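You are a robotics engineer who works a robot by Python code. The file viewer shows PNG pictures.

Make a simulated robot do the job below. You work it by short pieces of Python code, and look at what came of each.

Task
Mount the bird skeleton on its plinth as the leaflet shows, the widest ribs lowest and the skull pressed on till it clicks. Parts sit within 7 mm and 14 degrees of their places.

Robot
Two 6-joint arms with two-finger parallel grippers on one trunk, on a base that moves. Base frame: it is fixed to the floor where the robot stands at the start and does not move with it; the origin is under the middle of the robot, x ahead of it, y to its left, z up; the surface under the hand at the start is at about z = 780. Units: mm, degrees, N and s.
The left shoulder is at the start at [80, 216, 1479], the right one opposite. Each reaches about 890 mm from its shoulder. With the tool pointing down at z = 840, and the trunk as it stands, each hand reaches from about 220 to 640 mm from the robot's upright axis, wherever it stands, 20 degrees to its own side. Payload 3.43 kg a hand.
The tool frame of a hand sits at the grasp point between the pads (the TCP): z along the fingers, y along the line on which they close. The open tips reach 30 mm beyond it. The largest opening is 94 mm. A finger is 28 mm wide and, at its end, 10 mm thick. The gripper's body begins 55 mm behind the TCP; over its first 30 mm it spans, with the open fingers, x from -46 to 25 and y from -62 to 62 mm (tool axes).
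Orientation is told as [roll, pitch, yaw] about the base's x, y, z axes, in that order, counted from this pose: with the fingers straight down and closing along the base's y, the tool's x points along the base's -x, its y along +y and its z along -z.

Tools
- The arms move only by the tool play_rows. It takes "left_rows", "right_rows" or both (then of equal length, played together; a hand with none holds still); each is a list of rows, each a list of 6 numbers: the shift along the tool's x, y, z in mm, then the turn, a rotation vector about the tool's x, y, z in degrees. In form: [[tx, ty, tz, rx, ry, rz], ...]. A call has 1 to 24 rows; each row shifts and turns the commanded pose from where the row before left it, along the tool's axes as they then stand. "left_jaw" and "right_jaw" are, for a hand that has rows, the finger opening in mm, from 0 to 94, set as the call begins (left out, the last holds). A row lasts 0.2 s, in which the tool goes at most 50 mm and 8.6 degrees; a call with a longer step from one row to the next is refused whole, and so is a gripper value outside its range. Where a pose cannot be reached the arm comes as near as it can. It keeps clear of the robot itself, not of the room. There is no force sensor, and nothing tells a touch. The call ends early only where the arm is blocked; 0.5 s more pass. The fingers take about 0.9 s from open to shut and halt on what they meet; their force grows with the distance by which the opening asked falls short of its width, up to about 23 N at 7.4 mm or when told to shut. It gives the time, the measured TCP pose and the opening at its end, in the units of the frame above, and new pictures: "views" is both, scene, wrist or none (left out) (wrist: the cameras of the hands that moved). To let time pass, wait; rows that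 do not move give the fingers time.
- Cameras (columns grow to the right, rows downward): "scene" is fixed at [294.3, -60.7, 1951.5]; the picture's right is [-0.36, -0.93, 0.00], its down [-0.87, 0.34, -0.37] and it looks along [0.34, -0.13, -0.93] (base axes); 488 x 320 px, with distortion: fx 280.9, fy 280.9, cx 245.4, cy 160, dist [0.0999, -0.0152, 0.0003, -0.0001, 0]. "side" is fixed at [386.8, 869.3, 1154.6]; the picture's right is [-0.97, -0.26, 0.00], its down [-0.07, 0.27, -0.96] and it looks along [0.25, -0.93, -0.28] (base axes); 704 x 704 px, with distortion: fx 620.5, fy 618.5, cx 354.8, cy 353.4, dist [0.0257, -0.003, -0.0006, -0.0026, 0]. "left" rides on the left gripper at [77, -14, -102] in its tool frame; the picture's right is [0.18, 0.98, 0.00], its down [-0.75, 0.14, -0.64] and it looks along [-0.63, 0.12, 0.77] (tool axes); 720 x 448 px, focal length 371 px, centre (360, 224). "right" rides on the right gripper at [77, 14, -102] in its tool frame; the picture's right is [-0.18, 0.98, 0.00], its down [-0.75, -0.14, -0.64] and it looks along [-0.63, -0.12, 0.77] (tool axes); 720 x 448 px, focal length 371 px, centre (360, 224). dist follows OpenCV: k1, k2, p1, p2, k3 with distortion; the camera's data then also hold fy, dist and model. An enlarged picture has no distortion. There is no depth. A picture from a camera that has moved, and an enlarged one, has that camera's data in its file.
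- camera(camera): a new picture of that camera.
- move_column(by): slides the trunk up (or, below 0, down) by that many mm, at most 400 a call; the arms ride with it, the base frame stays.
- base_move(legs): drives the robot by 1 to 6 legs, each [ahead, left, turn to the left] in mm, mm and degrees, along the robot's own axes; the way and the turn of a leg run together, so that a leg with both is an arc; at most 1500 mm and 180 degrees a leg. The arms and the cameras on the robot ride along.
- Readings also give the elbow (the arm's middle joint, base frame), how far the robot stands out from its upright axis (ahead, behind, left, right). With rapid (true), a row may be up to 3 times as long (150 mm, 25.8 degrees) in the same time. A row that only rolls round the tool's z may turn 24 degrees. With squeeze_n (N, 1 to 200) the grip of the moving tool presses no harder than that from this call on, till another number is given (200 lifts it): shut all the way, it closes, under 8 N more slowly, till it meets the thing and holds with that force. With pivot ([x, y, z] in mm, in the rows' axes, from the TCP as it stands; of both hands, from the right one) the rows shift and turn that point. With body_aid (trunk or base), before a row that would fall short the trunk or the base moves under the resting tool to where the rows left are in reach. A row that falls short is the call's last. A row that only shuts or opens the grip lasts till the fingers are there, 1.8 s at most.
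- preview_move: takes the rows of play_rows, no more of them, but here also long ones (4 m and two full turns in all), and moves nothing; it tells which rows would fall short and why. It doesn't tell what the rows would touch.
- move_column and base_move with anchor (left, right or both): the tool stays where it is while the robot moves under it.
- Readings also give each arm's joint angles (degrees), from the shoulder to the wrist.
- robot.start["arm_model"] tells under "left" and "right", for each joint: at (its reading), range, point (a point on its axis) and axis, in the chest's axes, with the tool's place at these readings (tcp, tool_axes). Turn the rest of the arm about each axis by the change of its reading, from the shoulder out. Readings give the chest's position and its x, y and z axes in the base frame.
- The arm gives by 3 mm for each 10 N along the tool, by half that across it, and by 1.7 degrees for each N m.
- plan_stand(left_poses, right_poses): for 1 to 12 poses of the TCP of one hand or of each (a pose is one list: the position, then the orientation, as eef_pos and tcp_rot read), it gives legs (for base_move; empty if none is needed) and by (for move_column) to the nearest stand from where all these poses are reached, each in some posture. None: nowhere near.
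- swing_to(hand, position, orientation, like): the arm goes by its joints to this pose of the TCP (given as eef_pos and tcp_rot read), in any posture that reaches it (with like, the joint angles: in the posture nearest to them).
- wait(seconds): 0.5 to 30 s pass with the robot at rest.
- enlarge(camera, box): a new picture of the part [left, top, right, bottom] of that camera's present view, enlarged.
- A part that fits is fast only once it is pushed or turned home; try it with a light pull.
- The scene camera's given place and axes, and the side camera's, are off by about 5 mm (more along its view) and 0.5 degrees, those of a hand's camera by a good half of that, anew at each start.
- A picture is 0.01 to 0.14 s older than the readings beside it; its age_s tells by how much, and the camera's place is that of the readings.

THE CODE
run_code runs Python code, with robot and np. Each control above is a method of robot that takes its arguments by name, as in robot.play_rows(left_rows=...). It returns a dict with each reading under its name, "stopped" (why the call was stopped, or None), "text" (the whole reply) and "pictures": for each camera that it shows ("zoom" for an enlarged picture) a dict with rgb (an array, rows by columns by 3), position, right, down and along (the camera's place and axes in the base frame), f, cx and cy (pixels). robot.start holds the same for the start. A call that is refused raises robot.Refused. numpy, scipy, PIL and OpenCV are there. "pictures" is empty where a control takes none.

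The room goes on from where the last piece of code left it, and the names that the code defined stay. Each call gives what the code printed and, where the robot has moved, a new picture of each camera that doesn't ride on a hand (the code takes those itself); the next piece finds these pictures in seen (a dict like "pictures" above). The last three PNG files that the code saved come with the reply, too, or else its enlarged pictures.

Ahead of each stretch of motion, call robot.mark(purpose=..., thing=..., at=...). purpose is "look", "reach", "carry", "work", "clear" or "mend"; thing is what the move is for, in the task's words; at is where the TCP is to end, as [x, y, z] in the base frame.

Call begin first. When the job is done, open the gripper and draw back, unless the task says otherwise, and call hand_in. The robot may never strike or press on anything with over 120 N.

Request:
begin()

```text
The code runs in /workdir/runs/start0.
time: 0.0
left_eef_pos: [491.4, 61.2, 1005.0]
left_tcp_rot: [0.0, 0.0, 0.0]
left_opening: 94.0
left_joint angles: [-20.5, 14.8, 0.0, 94.9, 0.0, -109.7, 20.5]
left_elbow: [202.0, 170.9, 1136.7]
right_eef_pos: [422.6, -336.2, 1003.6]
right_tcp_rot: [0.0, 0.0, -0.1]
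right_opening: 94.0
right_joint angles: [19.4, 3.0, 0.0, 110.2, 0.0, -113.2, -19.4]
right_elbow: [132.1, -235.3, 1118.0]
trunk travel left (down, up): [-810.0, 30.0]
robot x, y, heading: [-0.4, 1.2, -0.0]
stands out: [541.0, 332.0, 306.0, 398.0]
chest position: [0.3, -0.7, 1477.4]
chest axes: [[1.0, 0.0, -0.0002], [0.0, 1.0, 0.0001], [0.0002, -0.0001, 1.0]]
at 0 s; pictures: scene, side
```

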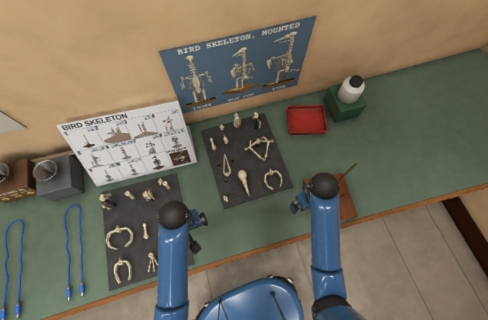

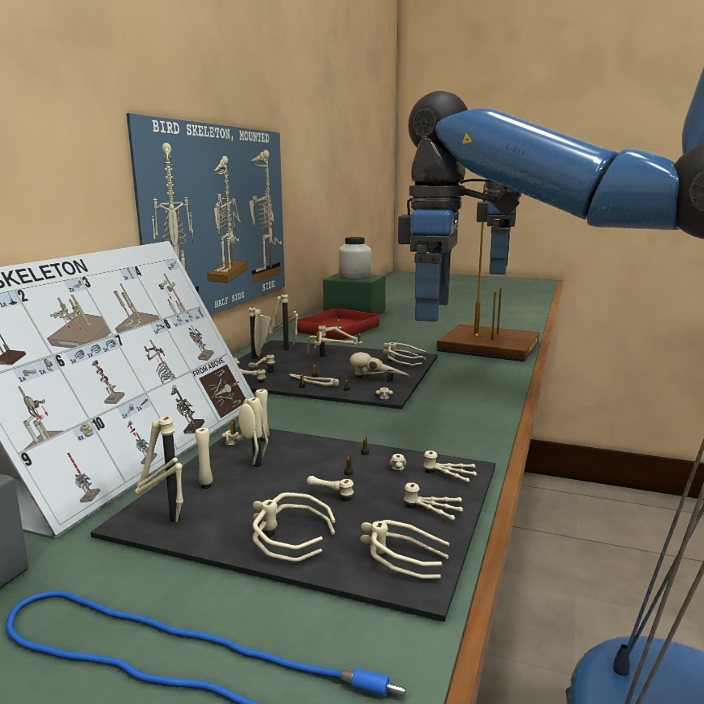

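```python
from PIL import Image
print(robot.start.keys())
print(robot.start['text'])
print(robot.start['arm_model'])
r=robot.enlarge(camera='scene', box=[50,95,205,195])
z=r['pictures']['zoom']; print(z['rgb'].shape, {k:v for k,v in z.items() if k!='rgb'})
Image.fromarray(z['rgb']).save('a.png')
r=robot.enlarge(camera='side', box=[0,230,270,540])
z=r['pictures']['zoom']; print(z['rgb'].shape)
Image.fromarray(z['rgb']).save('b.png')
r=robot.enlarge(camera='scene', box=[155,10,325,125])
z=r['pictures']['zoom']; print(z['rgb'].shape)
Image.fromarray(z['rgb']).save('c.png')
```

```text
dict_keys(['stopped', 'text', 'time', 'left_eef_pos', 'left_tcp_rot', 'left_opening', 'left_joint angles', 'left_elbow', 'right_eef_pos', 'right_tcp_rot', 'right_opening', 'right_joint angles', 'right_elbow', 'trunk travel left (down, up)', 'robot x, y, heading', 'stands out', 'chest position', 'chest axes', 'pictures', 'arm_model'])
time: 0.0
left_eef_pos: [491.4, 61.2, 1005.0]
left_tcp_rot: [0.0, 0.0, 0.0]
left_opening: 94.0
left_joint angles: [-20.5, 14.8, 0.0, 94.9, 0.0, -109.7, 20.5]
left_elbow: [202.0, 170.9, 1136.7]
right_eef_pos: [422.6, -336.2, 1003.6]
right_tcp_rot: [0.0, 0.0, -0.1]
right_opening: 94.0
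right_joint angles: [19.4, 3.0, 0.0, 110.2, 0.0, -113.2, -19.4]
right_elbow: [132.1, -235.3, 1118.0]
trunk travel left (down, up): [-810.0, 30.0]
robot x, y, heading: [-0.4, 1.2, -0.0]
stands out: [541.0, 332.0, 306.0, 398.0]
chest position: [0.3, -0.7, 1477.4]
chest axes: [[1.0, 0.0, -0.0002], [0.0, 1.0, 0.0001], [0.0002, -0.0001, 1.0]]
{'left': {'at': [-20.52, 14.8, 0.0, 94.93, 0.0, -109.73, 20.52], 'range': [[-107.0, 107.0], [-66.0, 124.0], [0.0, 0.0], [2.0, 147.0], [-164.0, 164.0], [-115.0, 115.0], [-172.0, 172.0]], 'point': [[79.7, 215.7, 102.1], [79.7, 215.7, 0.2], [105.7, 206.0, -104.9], [200.0, 170.7, -340.7], [301.3, 132.8, -341.2], [491.6, 61.5, -268.3], [491.6, 61.5, -338.3]], 'axis': [[-0.0002, 0.0001, 1.0], [-0.3505, -0.9365, 0.0], [0.0, 0.0, 0.0], [-0.3505, -0.9365, 0.0], [-0.8815, 0.3299, -0.3377], [-0.3505, -0.9366, -0.0001], [-0.0002, 0.0, 1.0]], 'slides': [False, False, False, False, False, False, False], 'tcp': [491.7, 61.5, -473.3], 'tool_axes': [[-1.0, 0.0, -0.0002], [0.0, 1.0, 0.0], [0.0002, 0.0, -1.0]]}, 'right': {'at': [19.44, 3.02, 0.0, 110.22, 0.0, -113.24, -19.43], 'range': [[-107.0, 107.0], [-66.0, 124.0], [0.0, 0.0], [2.0, 147.0], [-164.0, 164.0], [-115.0, 115.0], [-172.0, 172.0]], 'point': [[79.7, -215.5, 102.1], [79.7, -215.5, 0.2], [85.1, -217.5, -108.3], [132.6, -234.2, -359.7], [234.4, -270.2, -353.6], [421.5, -336.2, -268.4], [421.5, -336.2, -338.4]], 'axis': [[0.0002, -0.0001, -1.0], [-0.3328, -0.943, 0.0], [0.0, 0.0, 0.0], [-0.3328, -0.943, 0.0], [0.8664, -0.3058, 0.3947], [-0.3328, -0.943, -0.0001], [0.0002, 0.0, -1.0]], 'slides': [False, False, False, False, False, False, False], 'tcp': [421.6, -336.2, -473.4], 'tool_axes': [[-1.0, 0.0002, -0.0002], [0.0002, 1.0, 0.0], [0.0002, 0.0, -1.0]]}}
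(321, 488, 3) {'position': array([ 294.3,  -60.7, 1951.5]), 'right': array([-0.363 , -0.9318,  0.    ]), 'down': array([-0.8663,  0.3375, -0.3682]), 'along': array([ 0.3431, -0.1337, -0.9297]), 'f': 907.3, 'cx': 611.6, 'cy': 208.3, 'age_s': 0.089}
(704, 704, 3)
(321, 488, 3)
at 0 s; pictures: a.png, b.png, c.png
```

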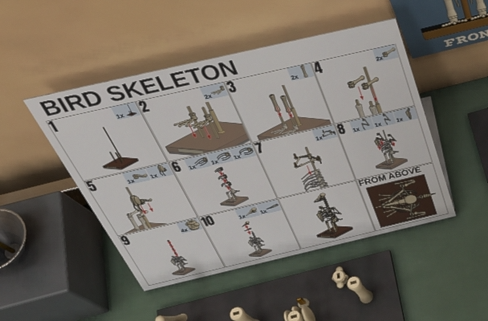

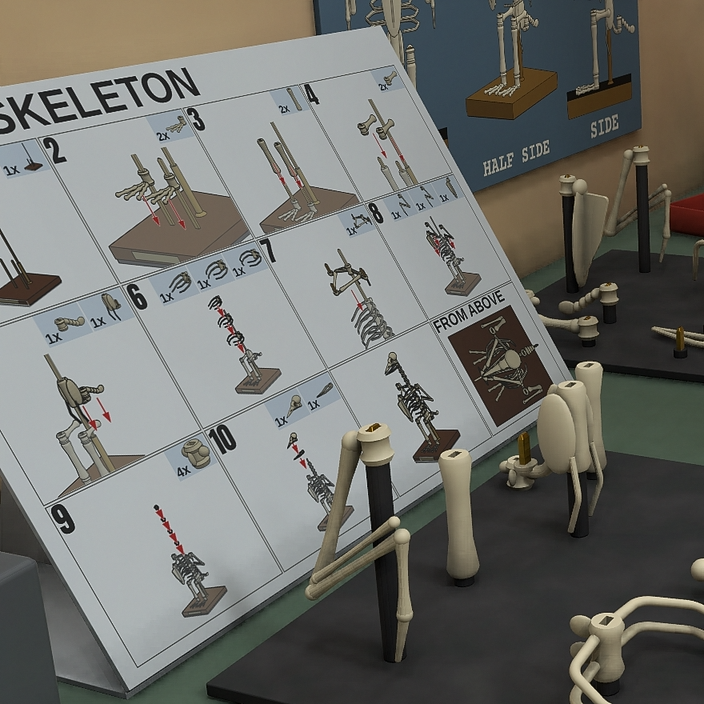

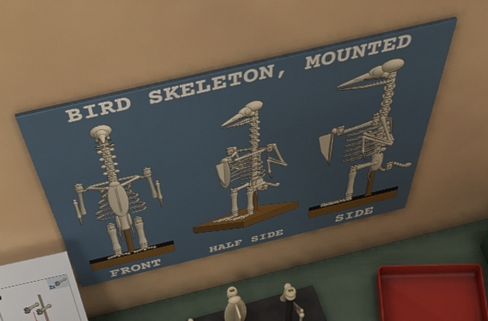

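```python
def zoom(cam, box, name=None, up=1):
    r=robot.enlarge(camera=cam, box=[int(round(b)) for b in box])
    z=r['pictures']['zoom']
    im=Image.fromarray(z['rgb'])
    if up!=1: im=im.resize((int(im.width*up),int(im.height*up)),Image.LANCZOS)
    if name: im.save(name)
    return z
zoom('side',[0,255,115,370],'a.png',1.5)
zoom('side',[85,250,200,365],'b.png',1.5)
zoom('side',[0,320,115,435],'c.png',1.5)
```

```text
at 0 s; pictures: a.png, b.png, c.png
```

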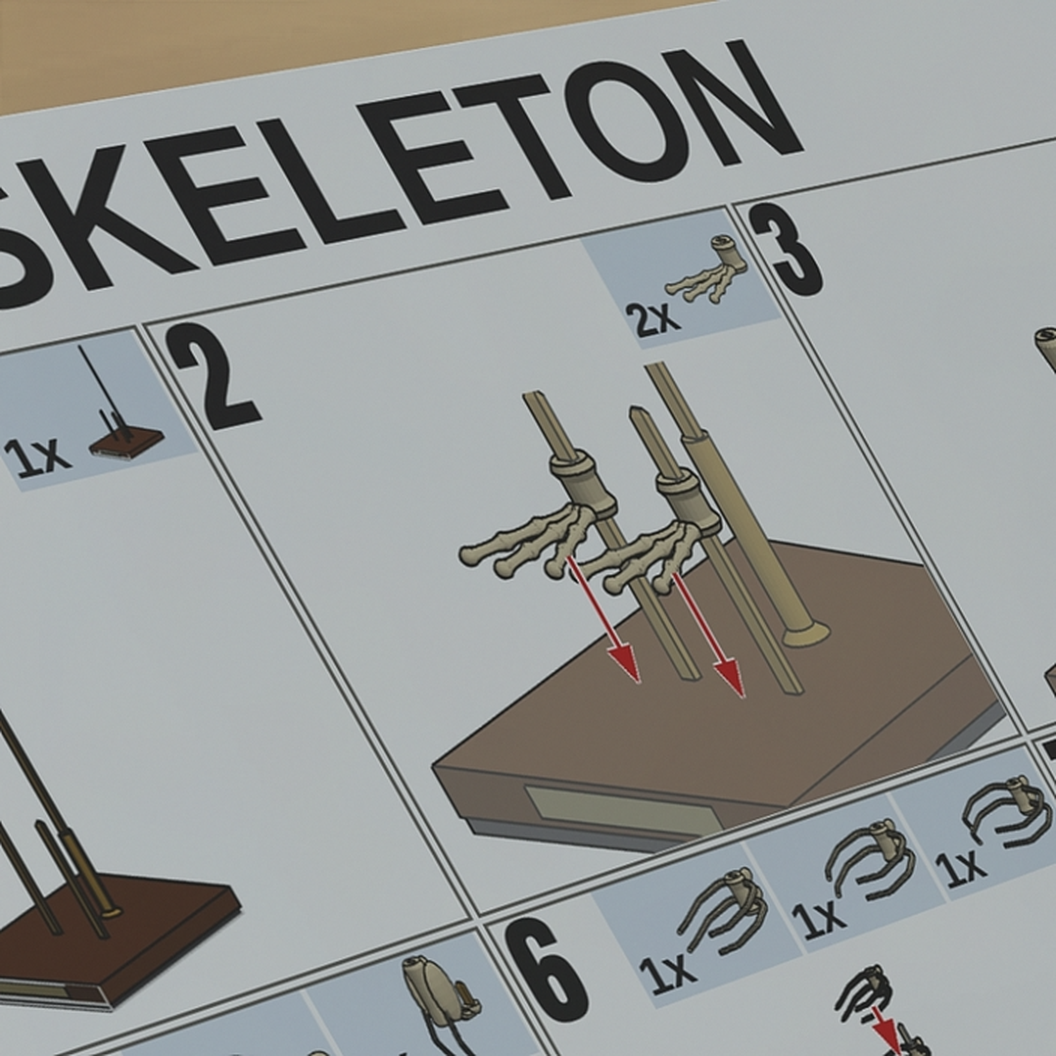

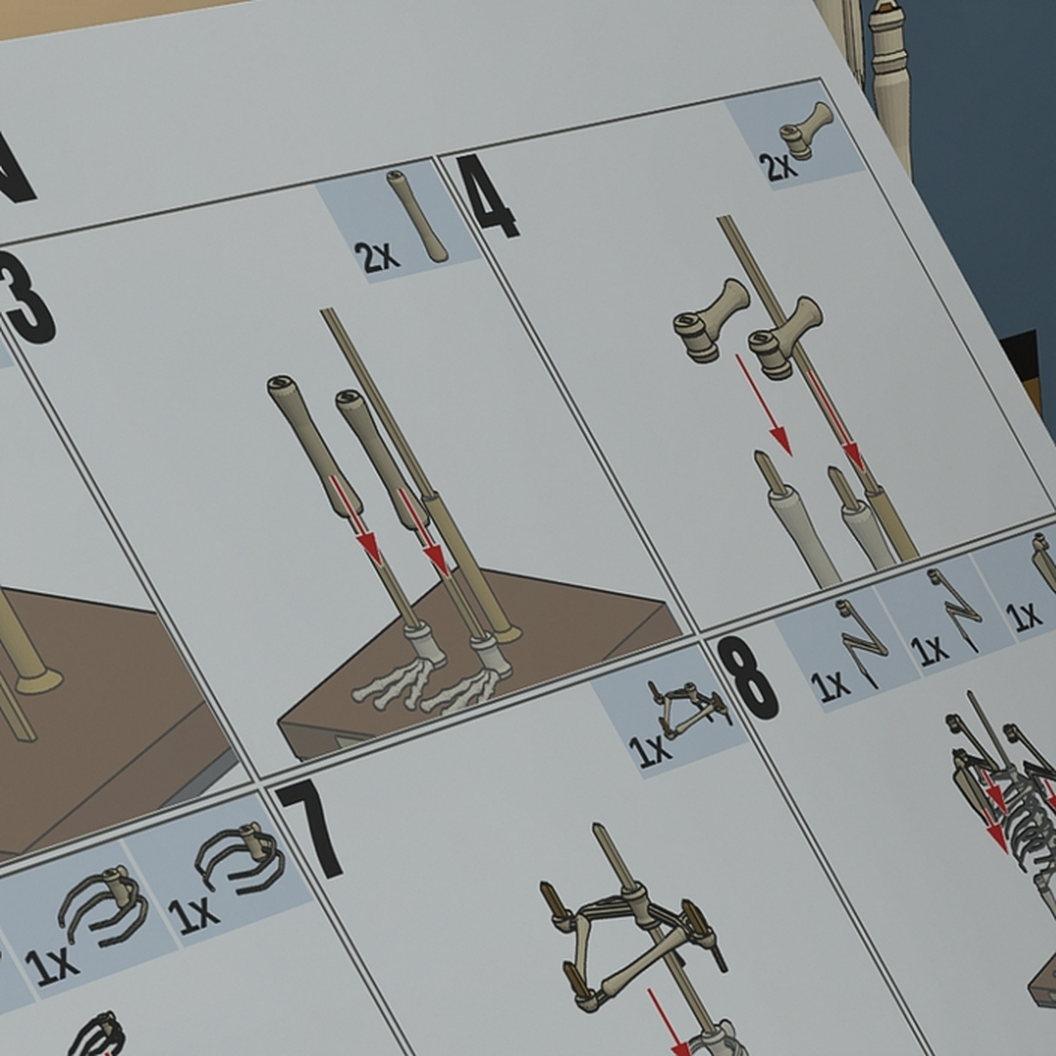

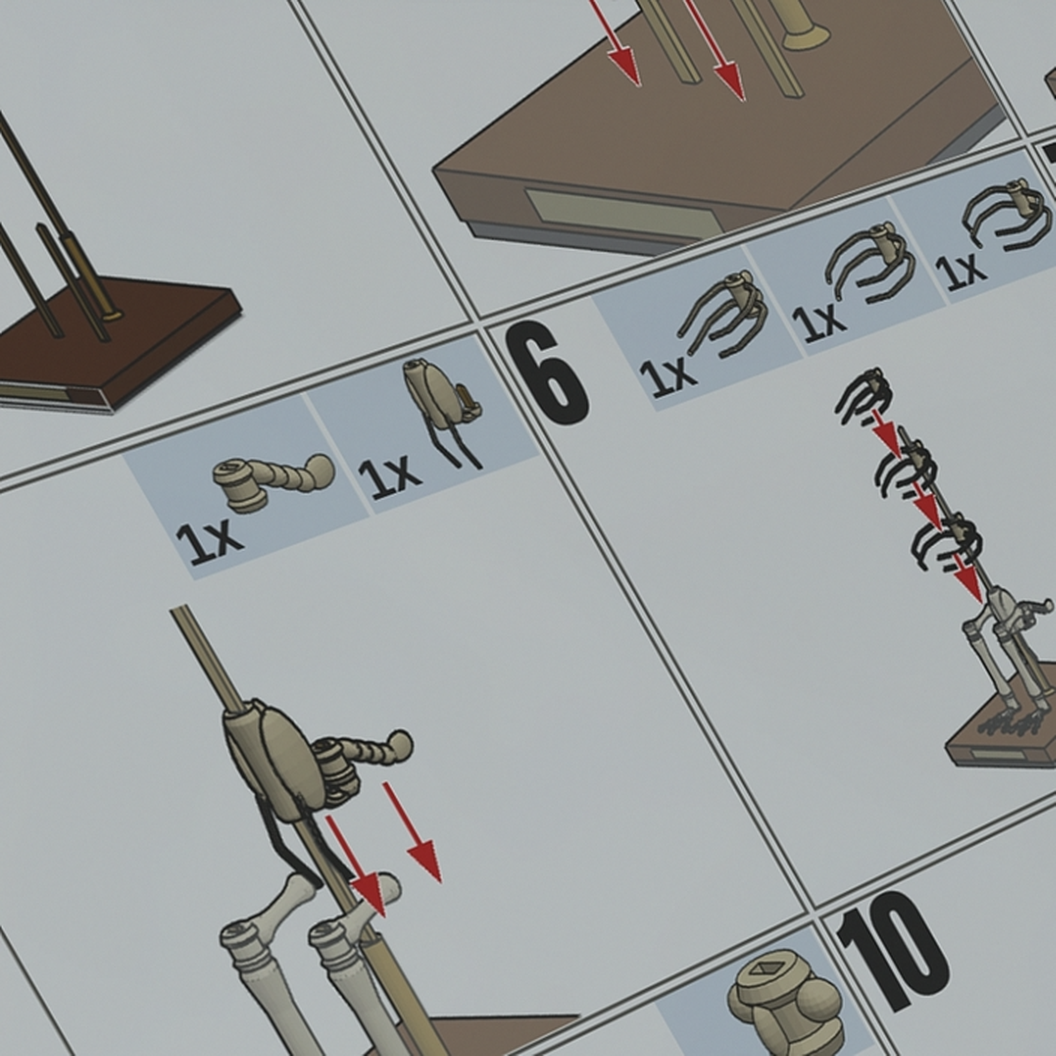

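```python
zoom('side',[100,295,215,410],'a.png',1.5)
zoom('side',[130,335,245,450],'b.png',1.5)
zoom('side',[30,380,150,500],'c.png',1.5)
```

```text
at 0 s; pictures: a.png, b.png, c.png
```

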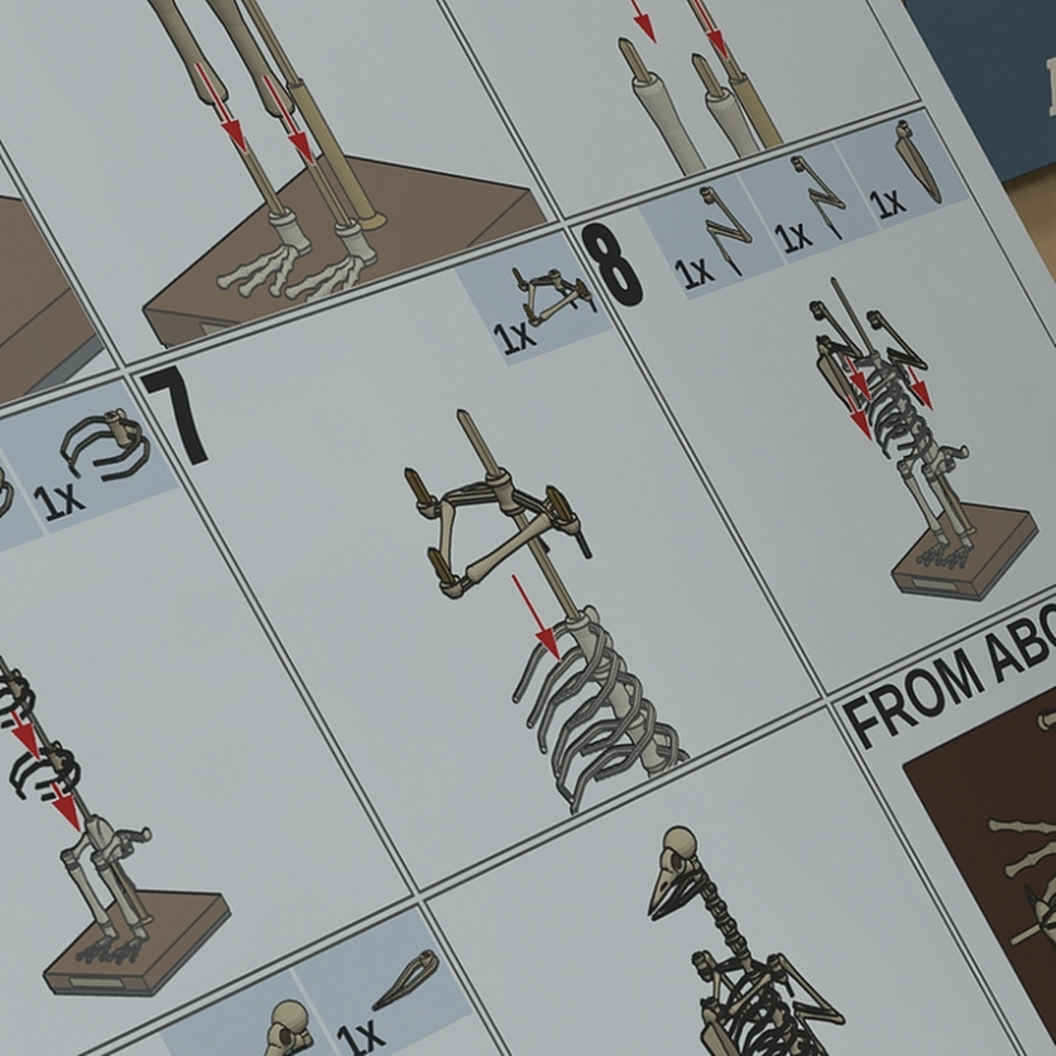

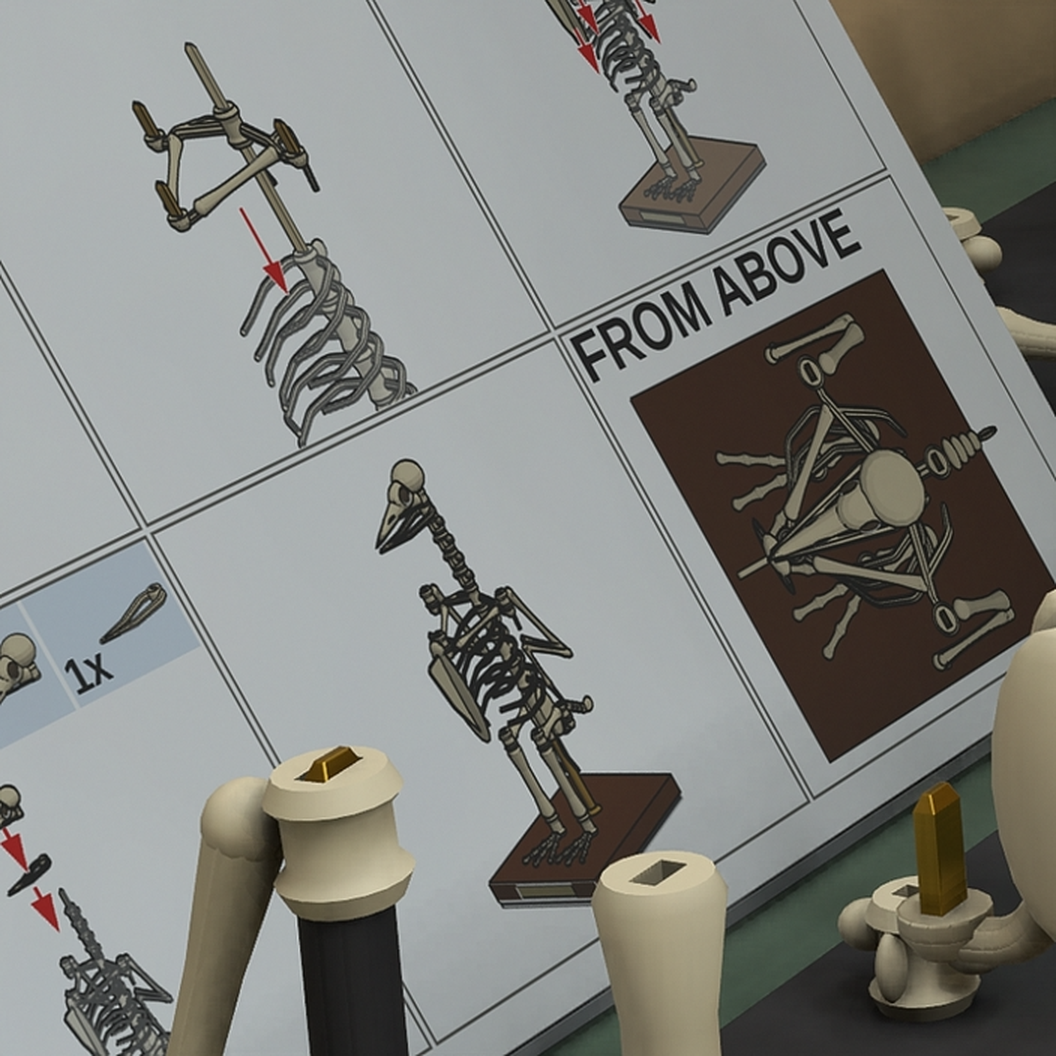

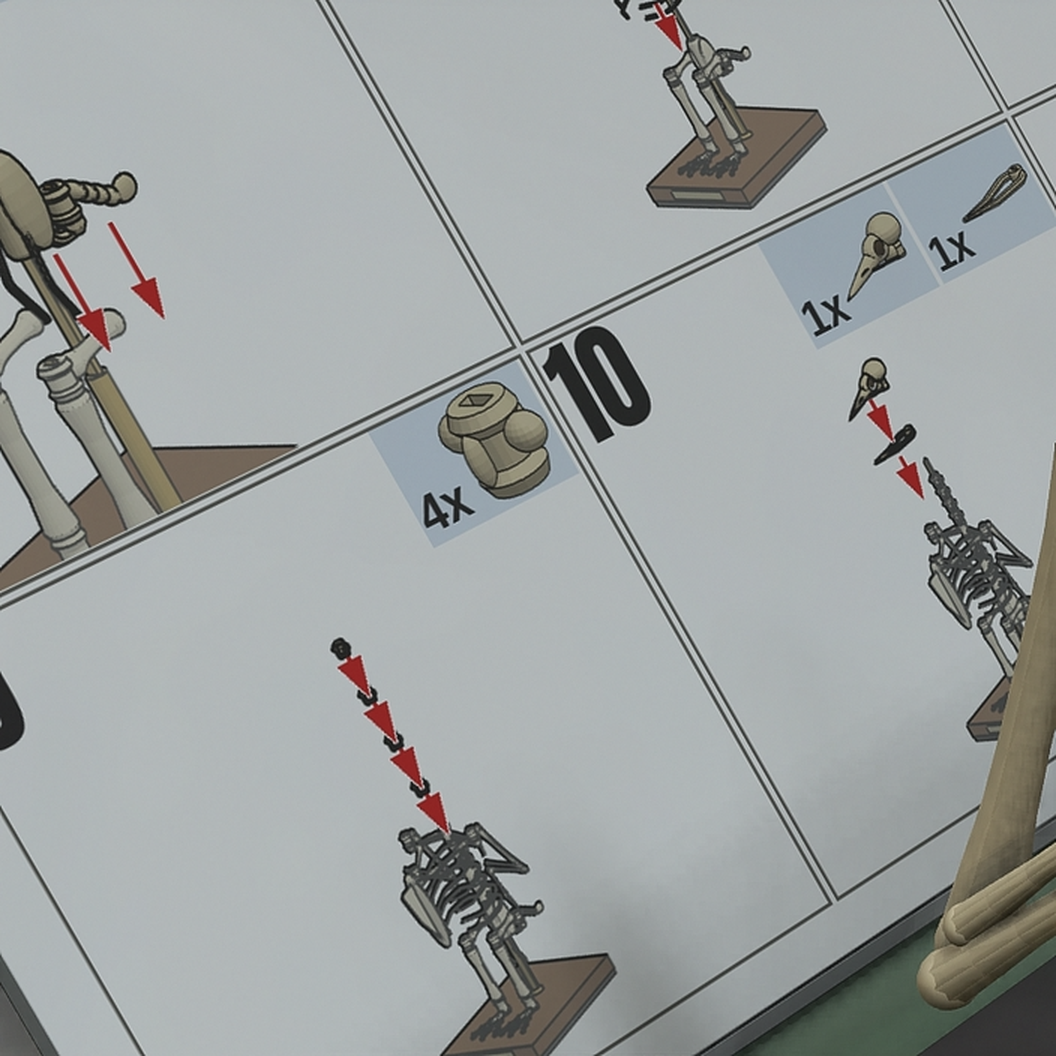

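```python
zoom('side',[120,110,310,300],'a.png',1.5)
zoom('scene',[172,45,260,115],'b.png',2.5)
zoom('scene',[230,25,318,100],'c.png',2.5)
```

```text
at 0 s; pictures: a.png, b.png, c.png
```

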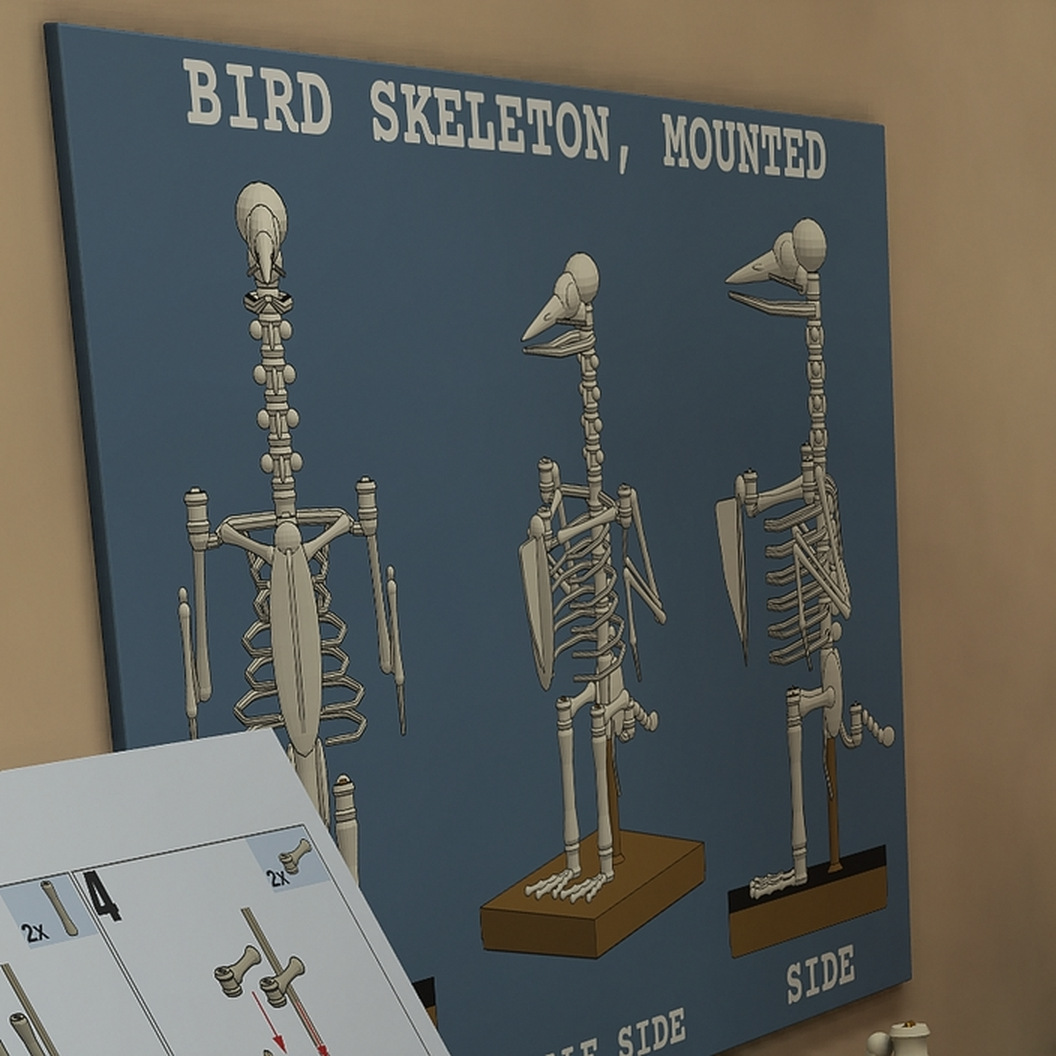

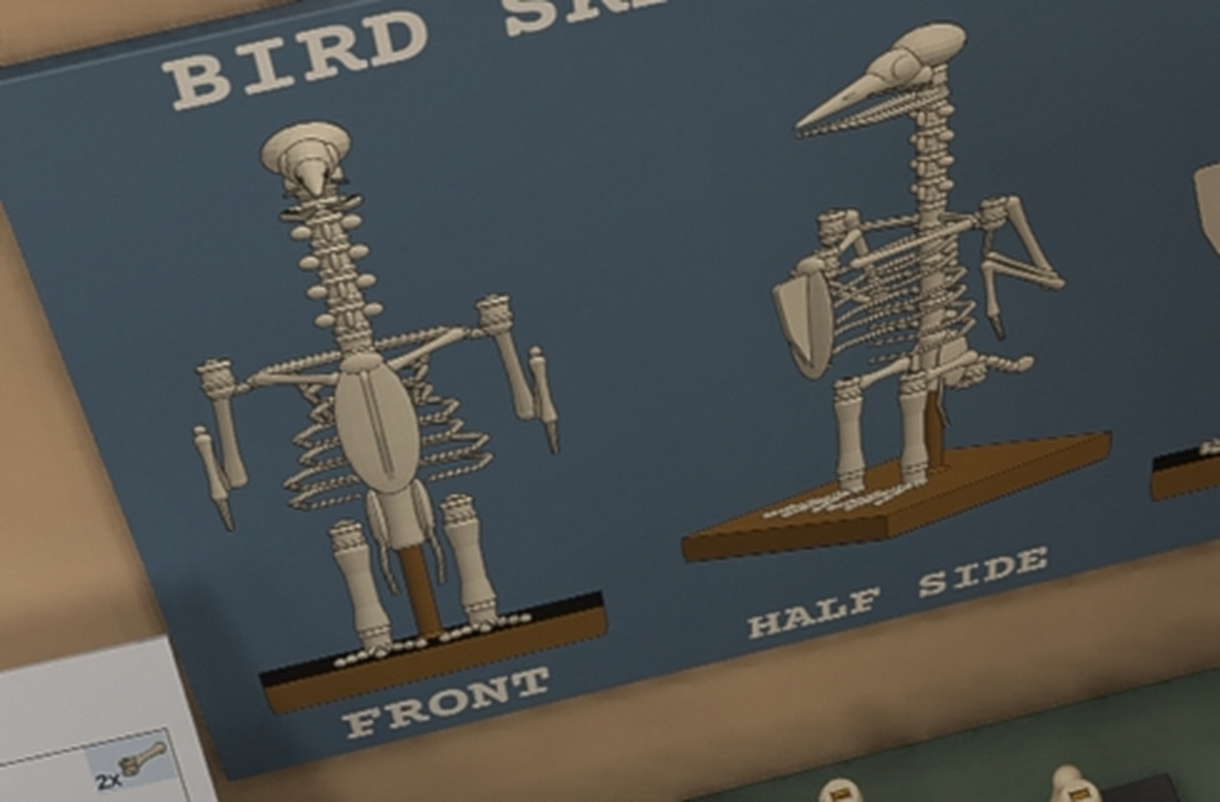

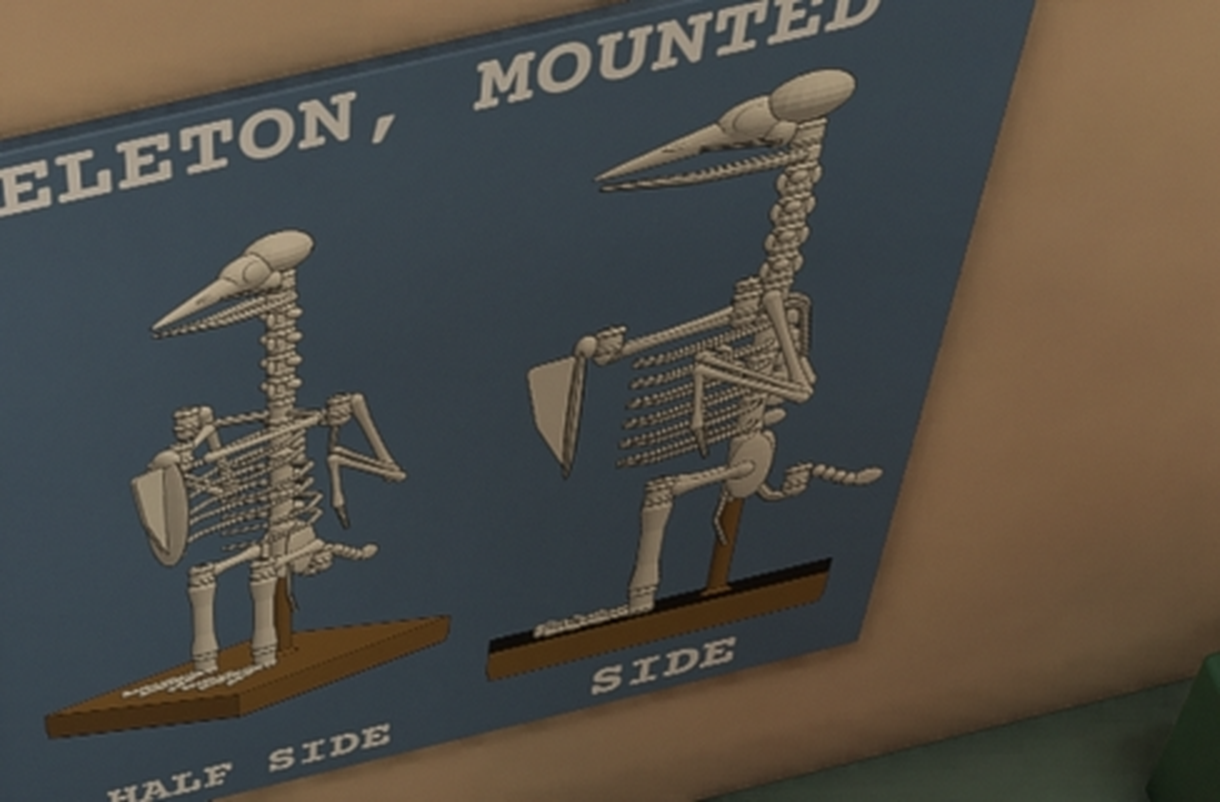

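```python
zoom('scene',[90,165,205,300],'a.png',2.5)
zoom('scene',[192,100,302,215],'b.png',2.5)
zoom('scene',[285,145,375,235],'c.png',2.5)
```

```text
at 0 s; pictures: a.png, b.png, c.png
```

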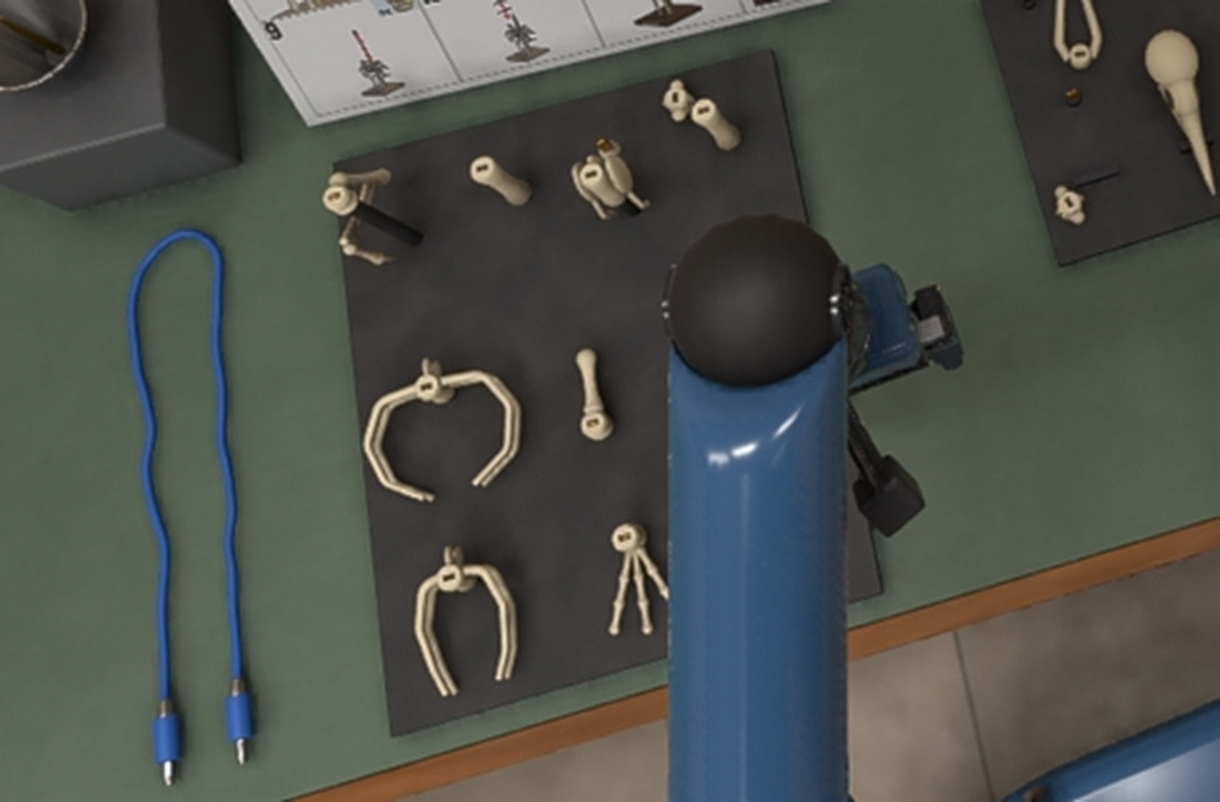

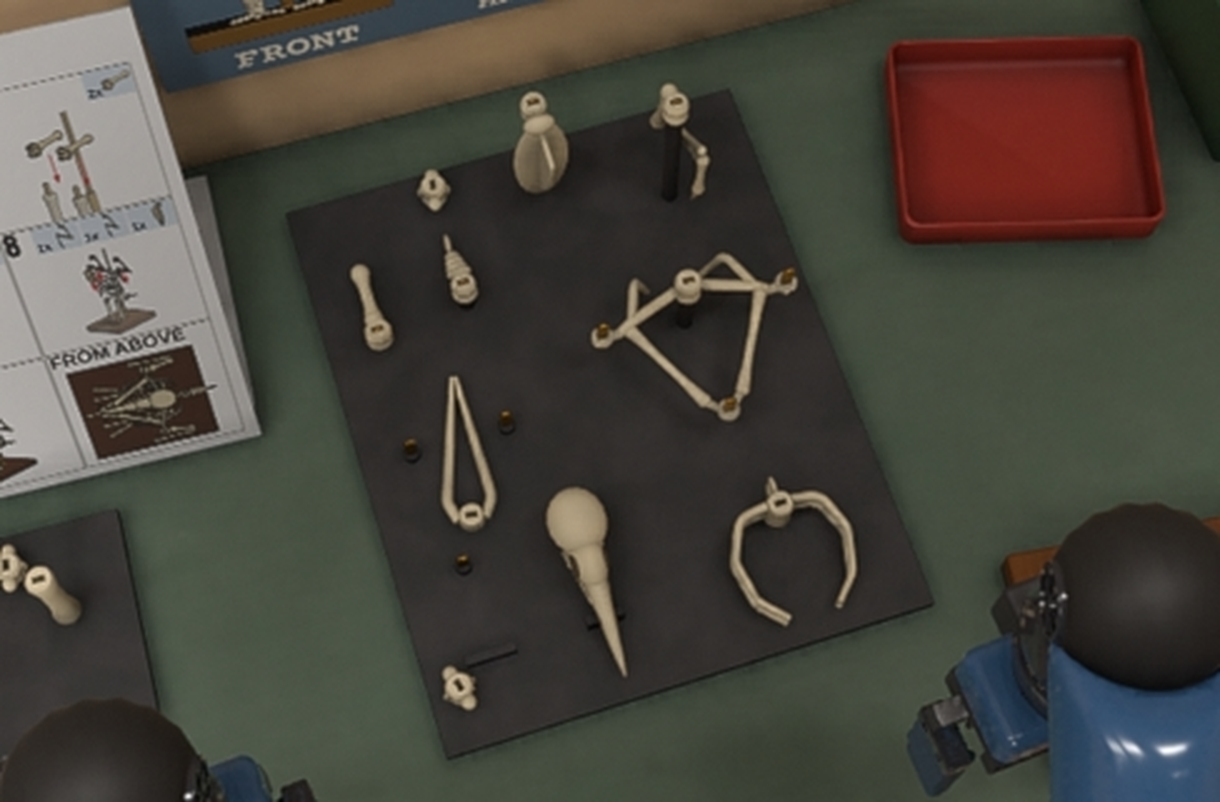

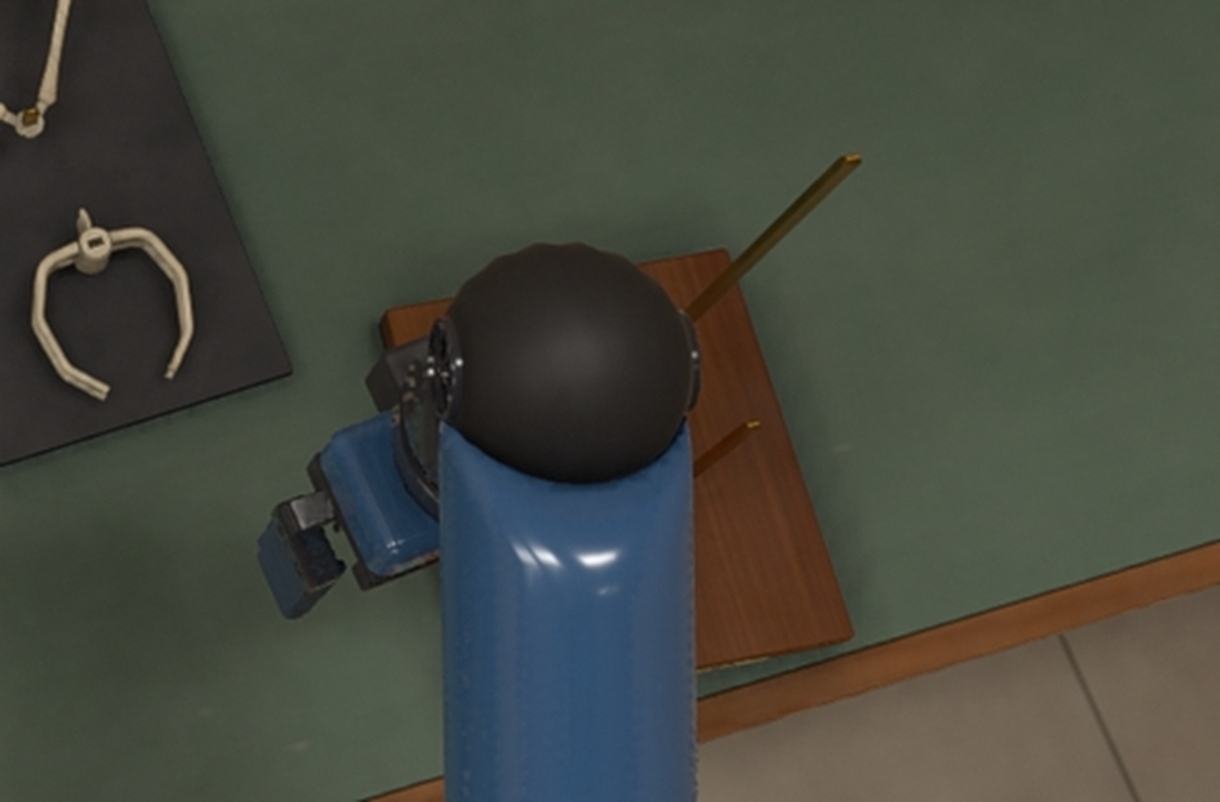

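```python
zoom('side',[230,280,440,420],'a.png',2)
zoom('side',[280,410,500,600],'b.png',1.7)
zoom('side',[420,200,560,370],'c.png',1.7)
```

```text
at 0 s; pictures: a.png, b.png, c.png
```

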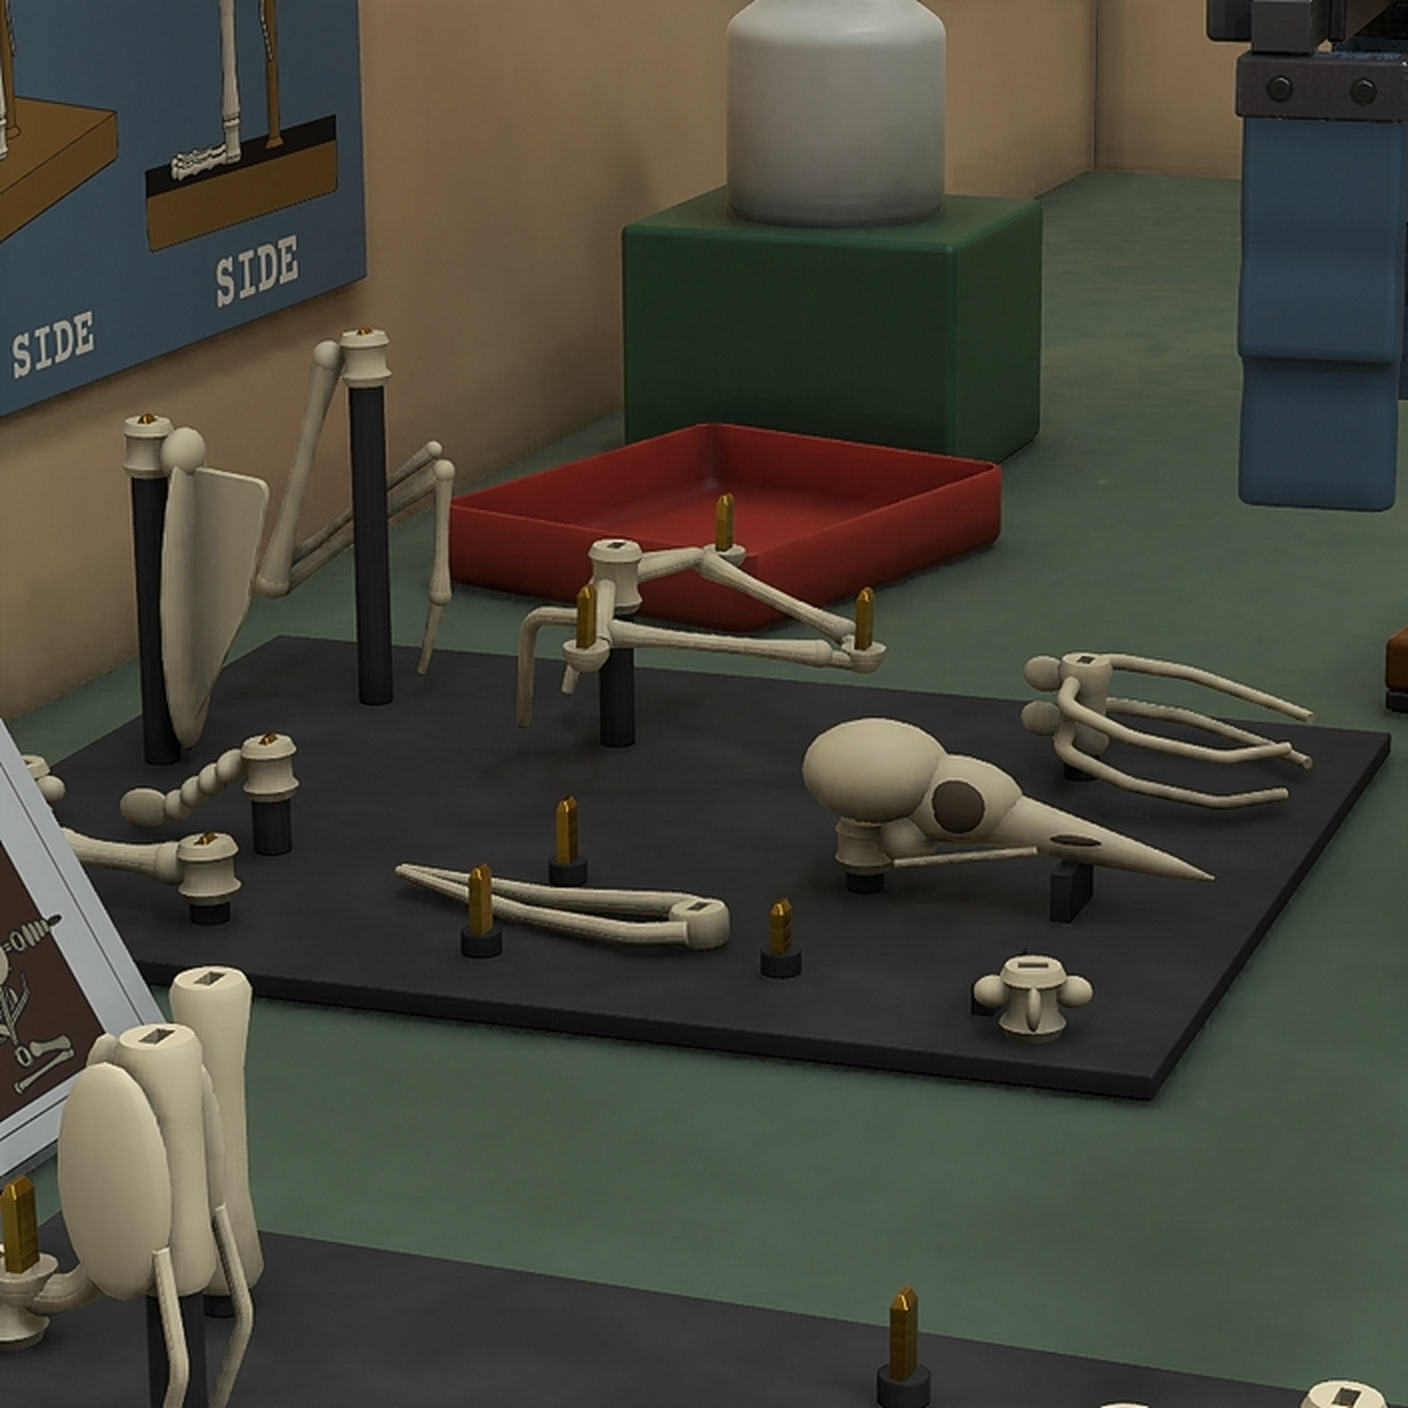

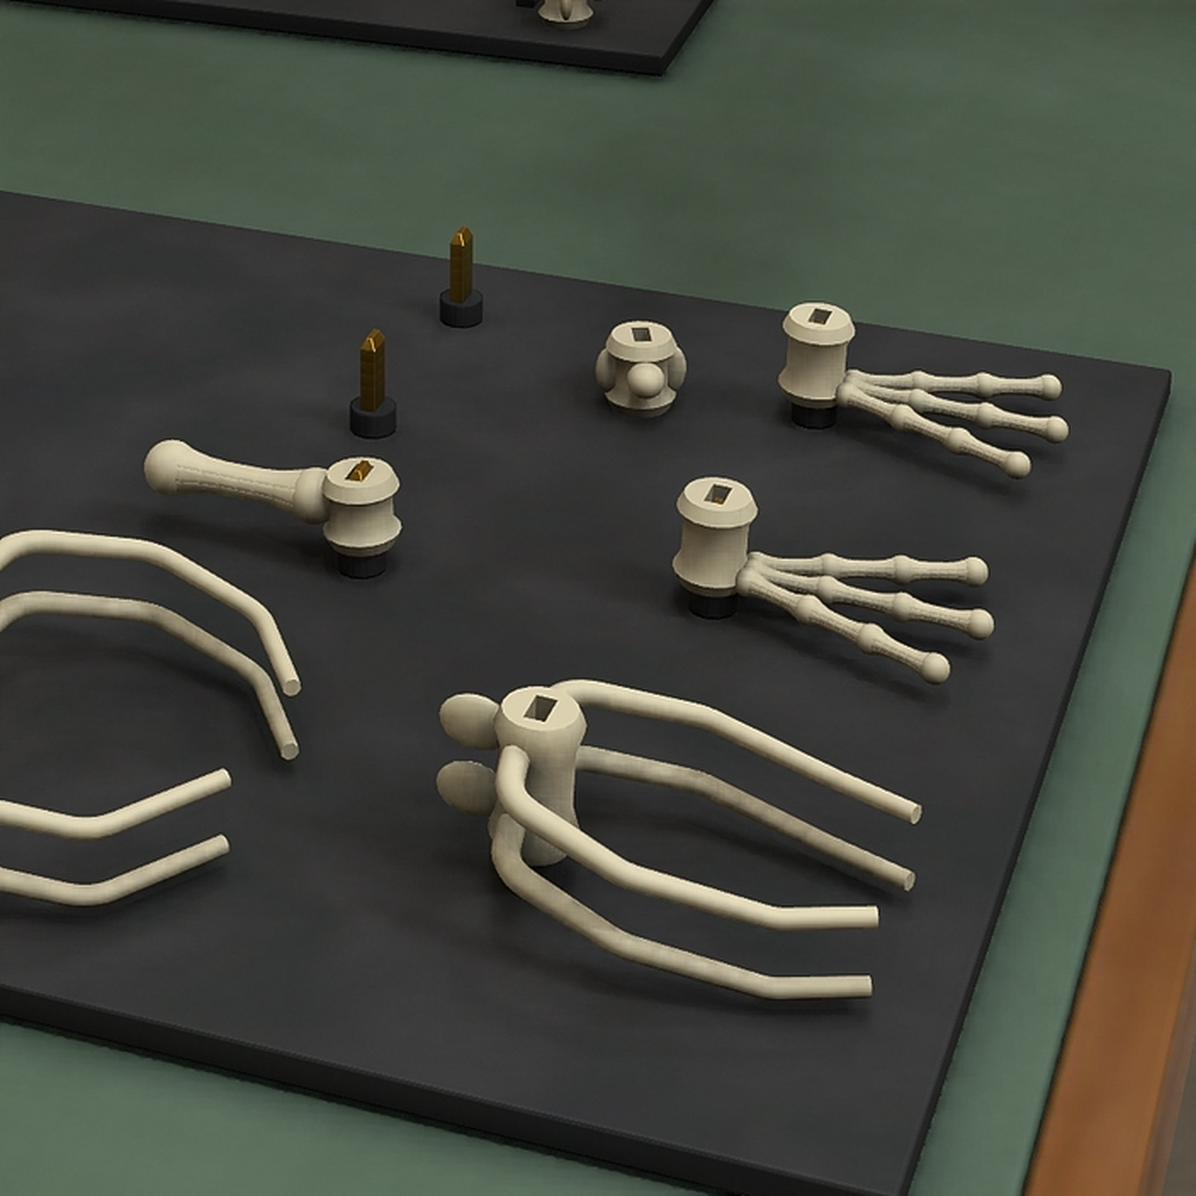

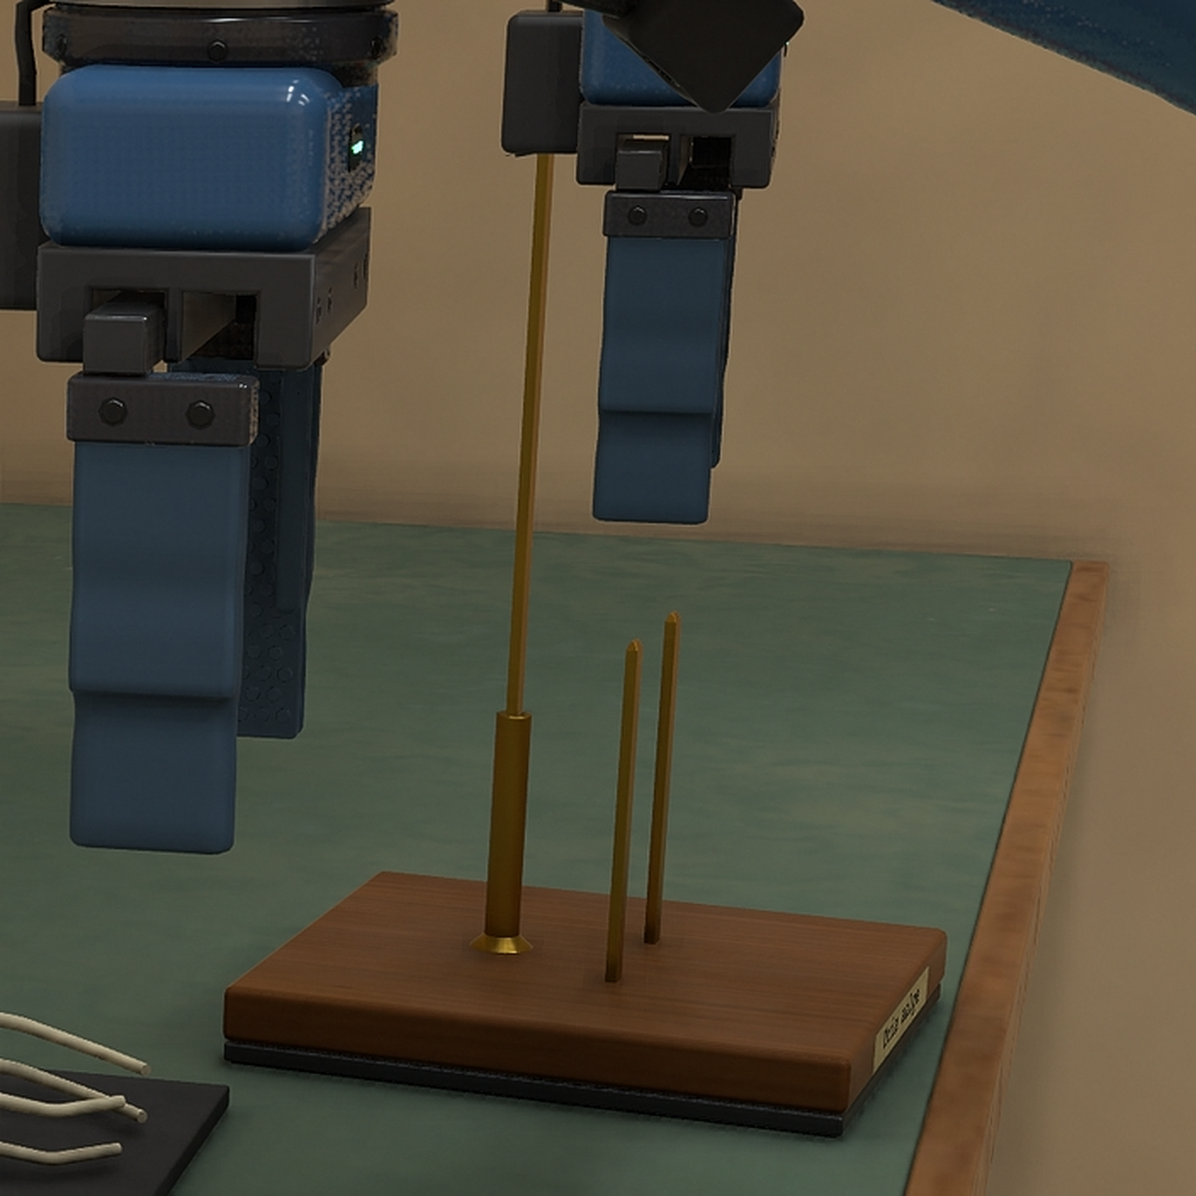

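```python
zoom('side',[120,375,300,570],'a.png',1.7)
for c,n in (('left','b.png'),('right','c.png')):
    r=robot.camera(camera=c); p=r['pictures'][c]
    print({k:v for k,v in p.items() if k!='rgb'})
    Image.fromarray(p['rgb']).resize((1440,896),Image.LANCZOS).save(n)
for c in ('scene','side'):
    print({k:v for k,v in robot.start['pictures'][c].items() if k!='rgb'})
```

```text
{'position': array([ 413.2,   47.4, 1106.8]), 'right': array([-1.832e-01,  9.831e-01, -6.000e-04]), 'down': array([0.7543, 0.1409, 0.6412]), 'along': array([ 0.6304,  0.1171, -0.7674]), 'f': 371.3, 'cx': 360.0, 'cy': 224.0, 'age_s': 0.097}
{'position': array([ 344.5, -322.6, 1107. ]), 'right': array([ 1.836e-01,  9.830e-01, -5.000e-04]), 'down': array([ 0.7531, -0.1404,  0.6427]), 'along': array([ 0.6317, -0.1184, -0.7662]), 'f': 371.3, 'cx': 360.0, 'cy': 224.0, 'age_s': 0.069}
{'position': array([ 294.3,  -60.7, 1951.5]), 'right': array([-0.363 , -0.9318,  0.    ]), 'down': array([-0.8663,  0.3375, -0.3682]), 'along': array([ 0.3431, -0.1337, -0.9297]), 'f': 280.9, 'cx': 245.4, 'cy': 160.0, 'fy': 280.9, 'dist': array([ 0.0999, -0.0152,  0.0003, -0.0001,  0.    ]), 'model': 'radial', 'age_s': 0.089}
{'position': array([ 386.8,  869.3, 1154.6]), 'right': array([-0.9662, -0.2579,  0.    ]), 'down': array([-0.0731,  0.2737, -0.959 ]), 'along': array([ 0.2473, -0.9266, -0.2833]), 'f': 620.5, 'cx': 354.8, 'cy': 353.4, 'fy': 618.5, 'dist': array([ 0.0257, -0.003 , -0.0006, -0.0026,  0.    ]), 'model': 'radial', 'age_s': 0.075}
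at 0 s; pictures: a.png, b.png, c.png
```

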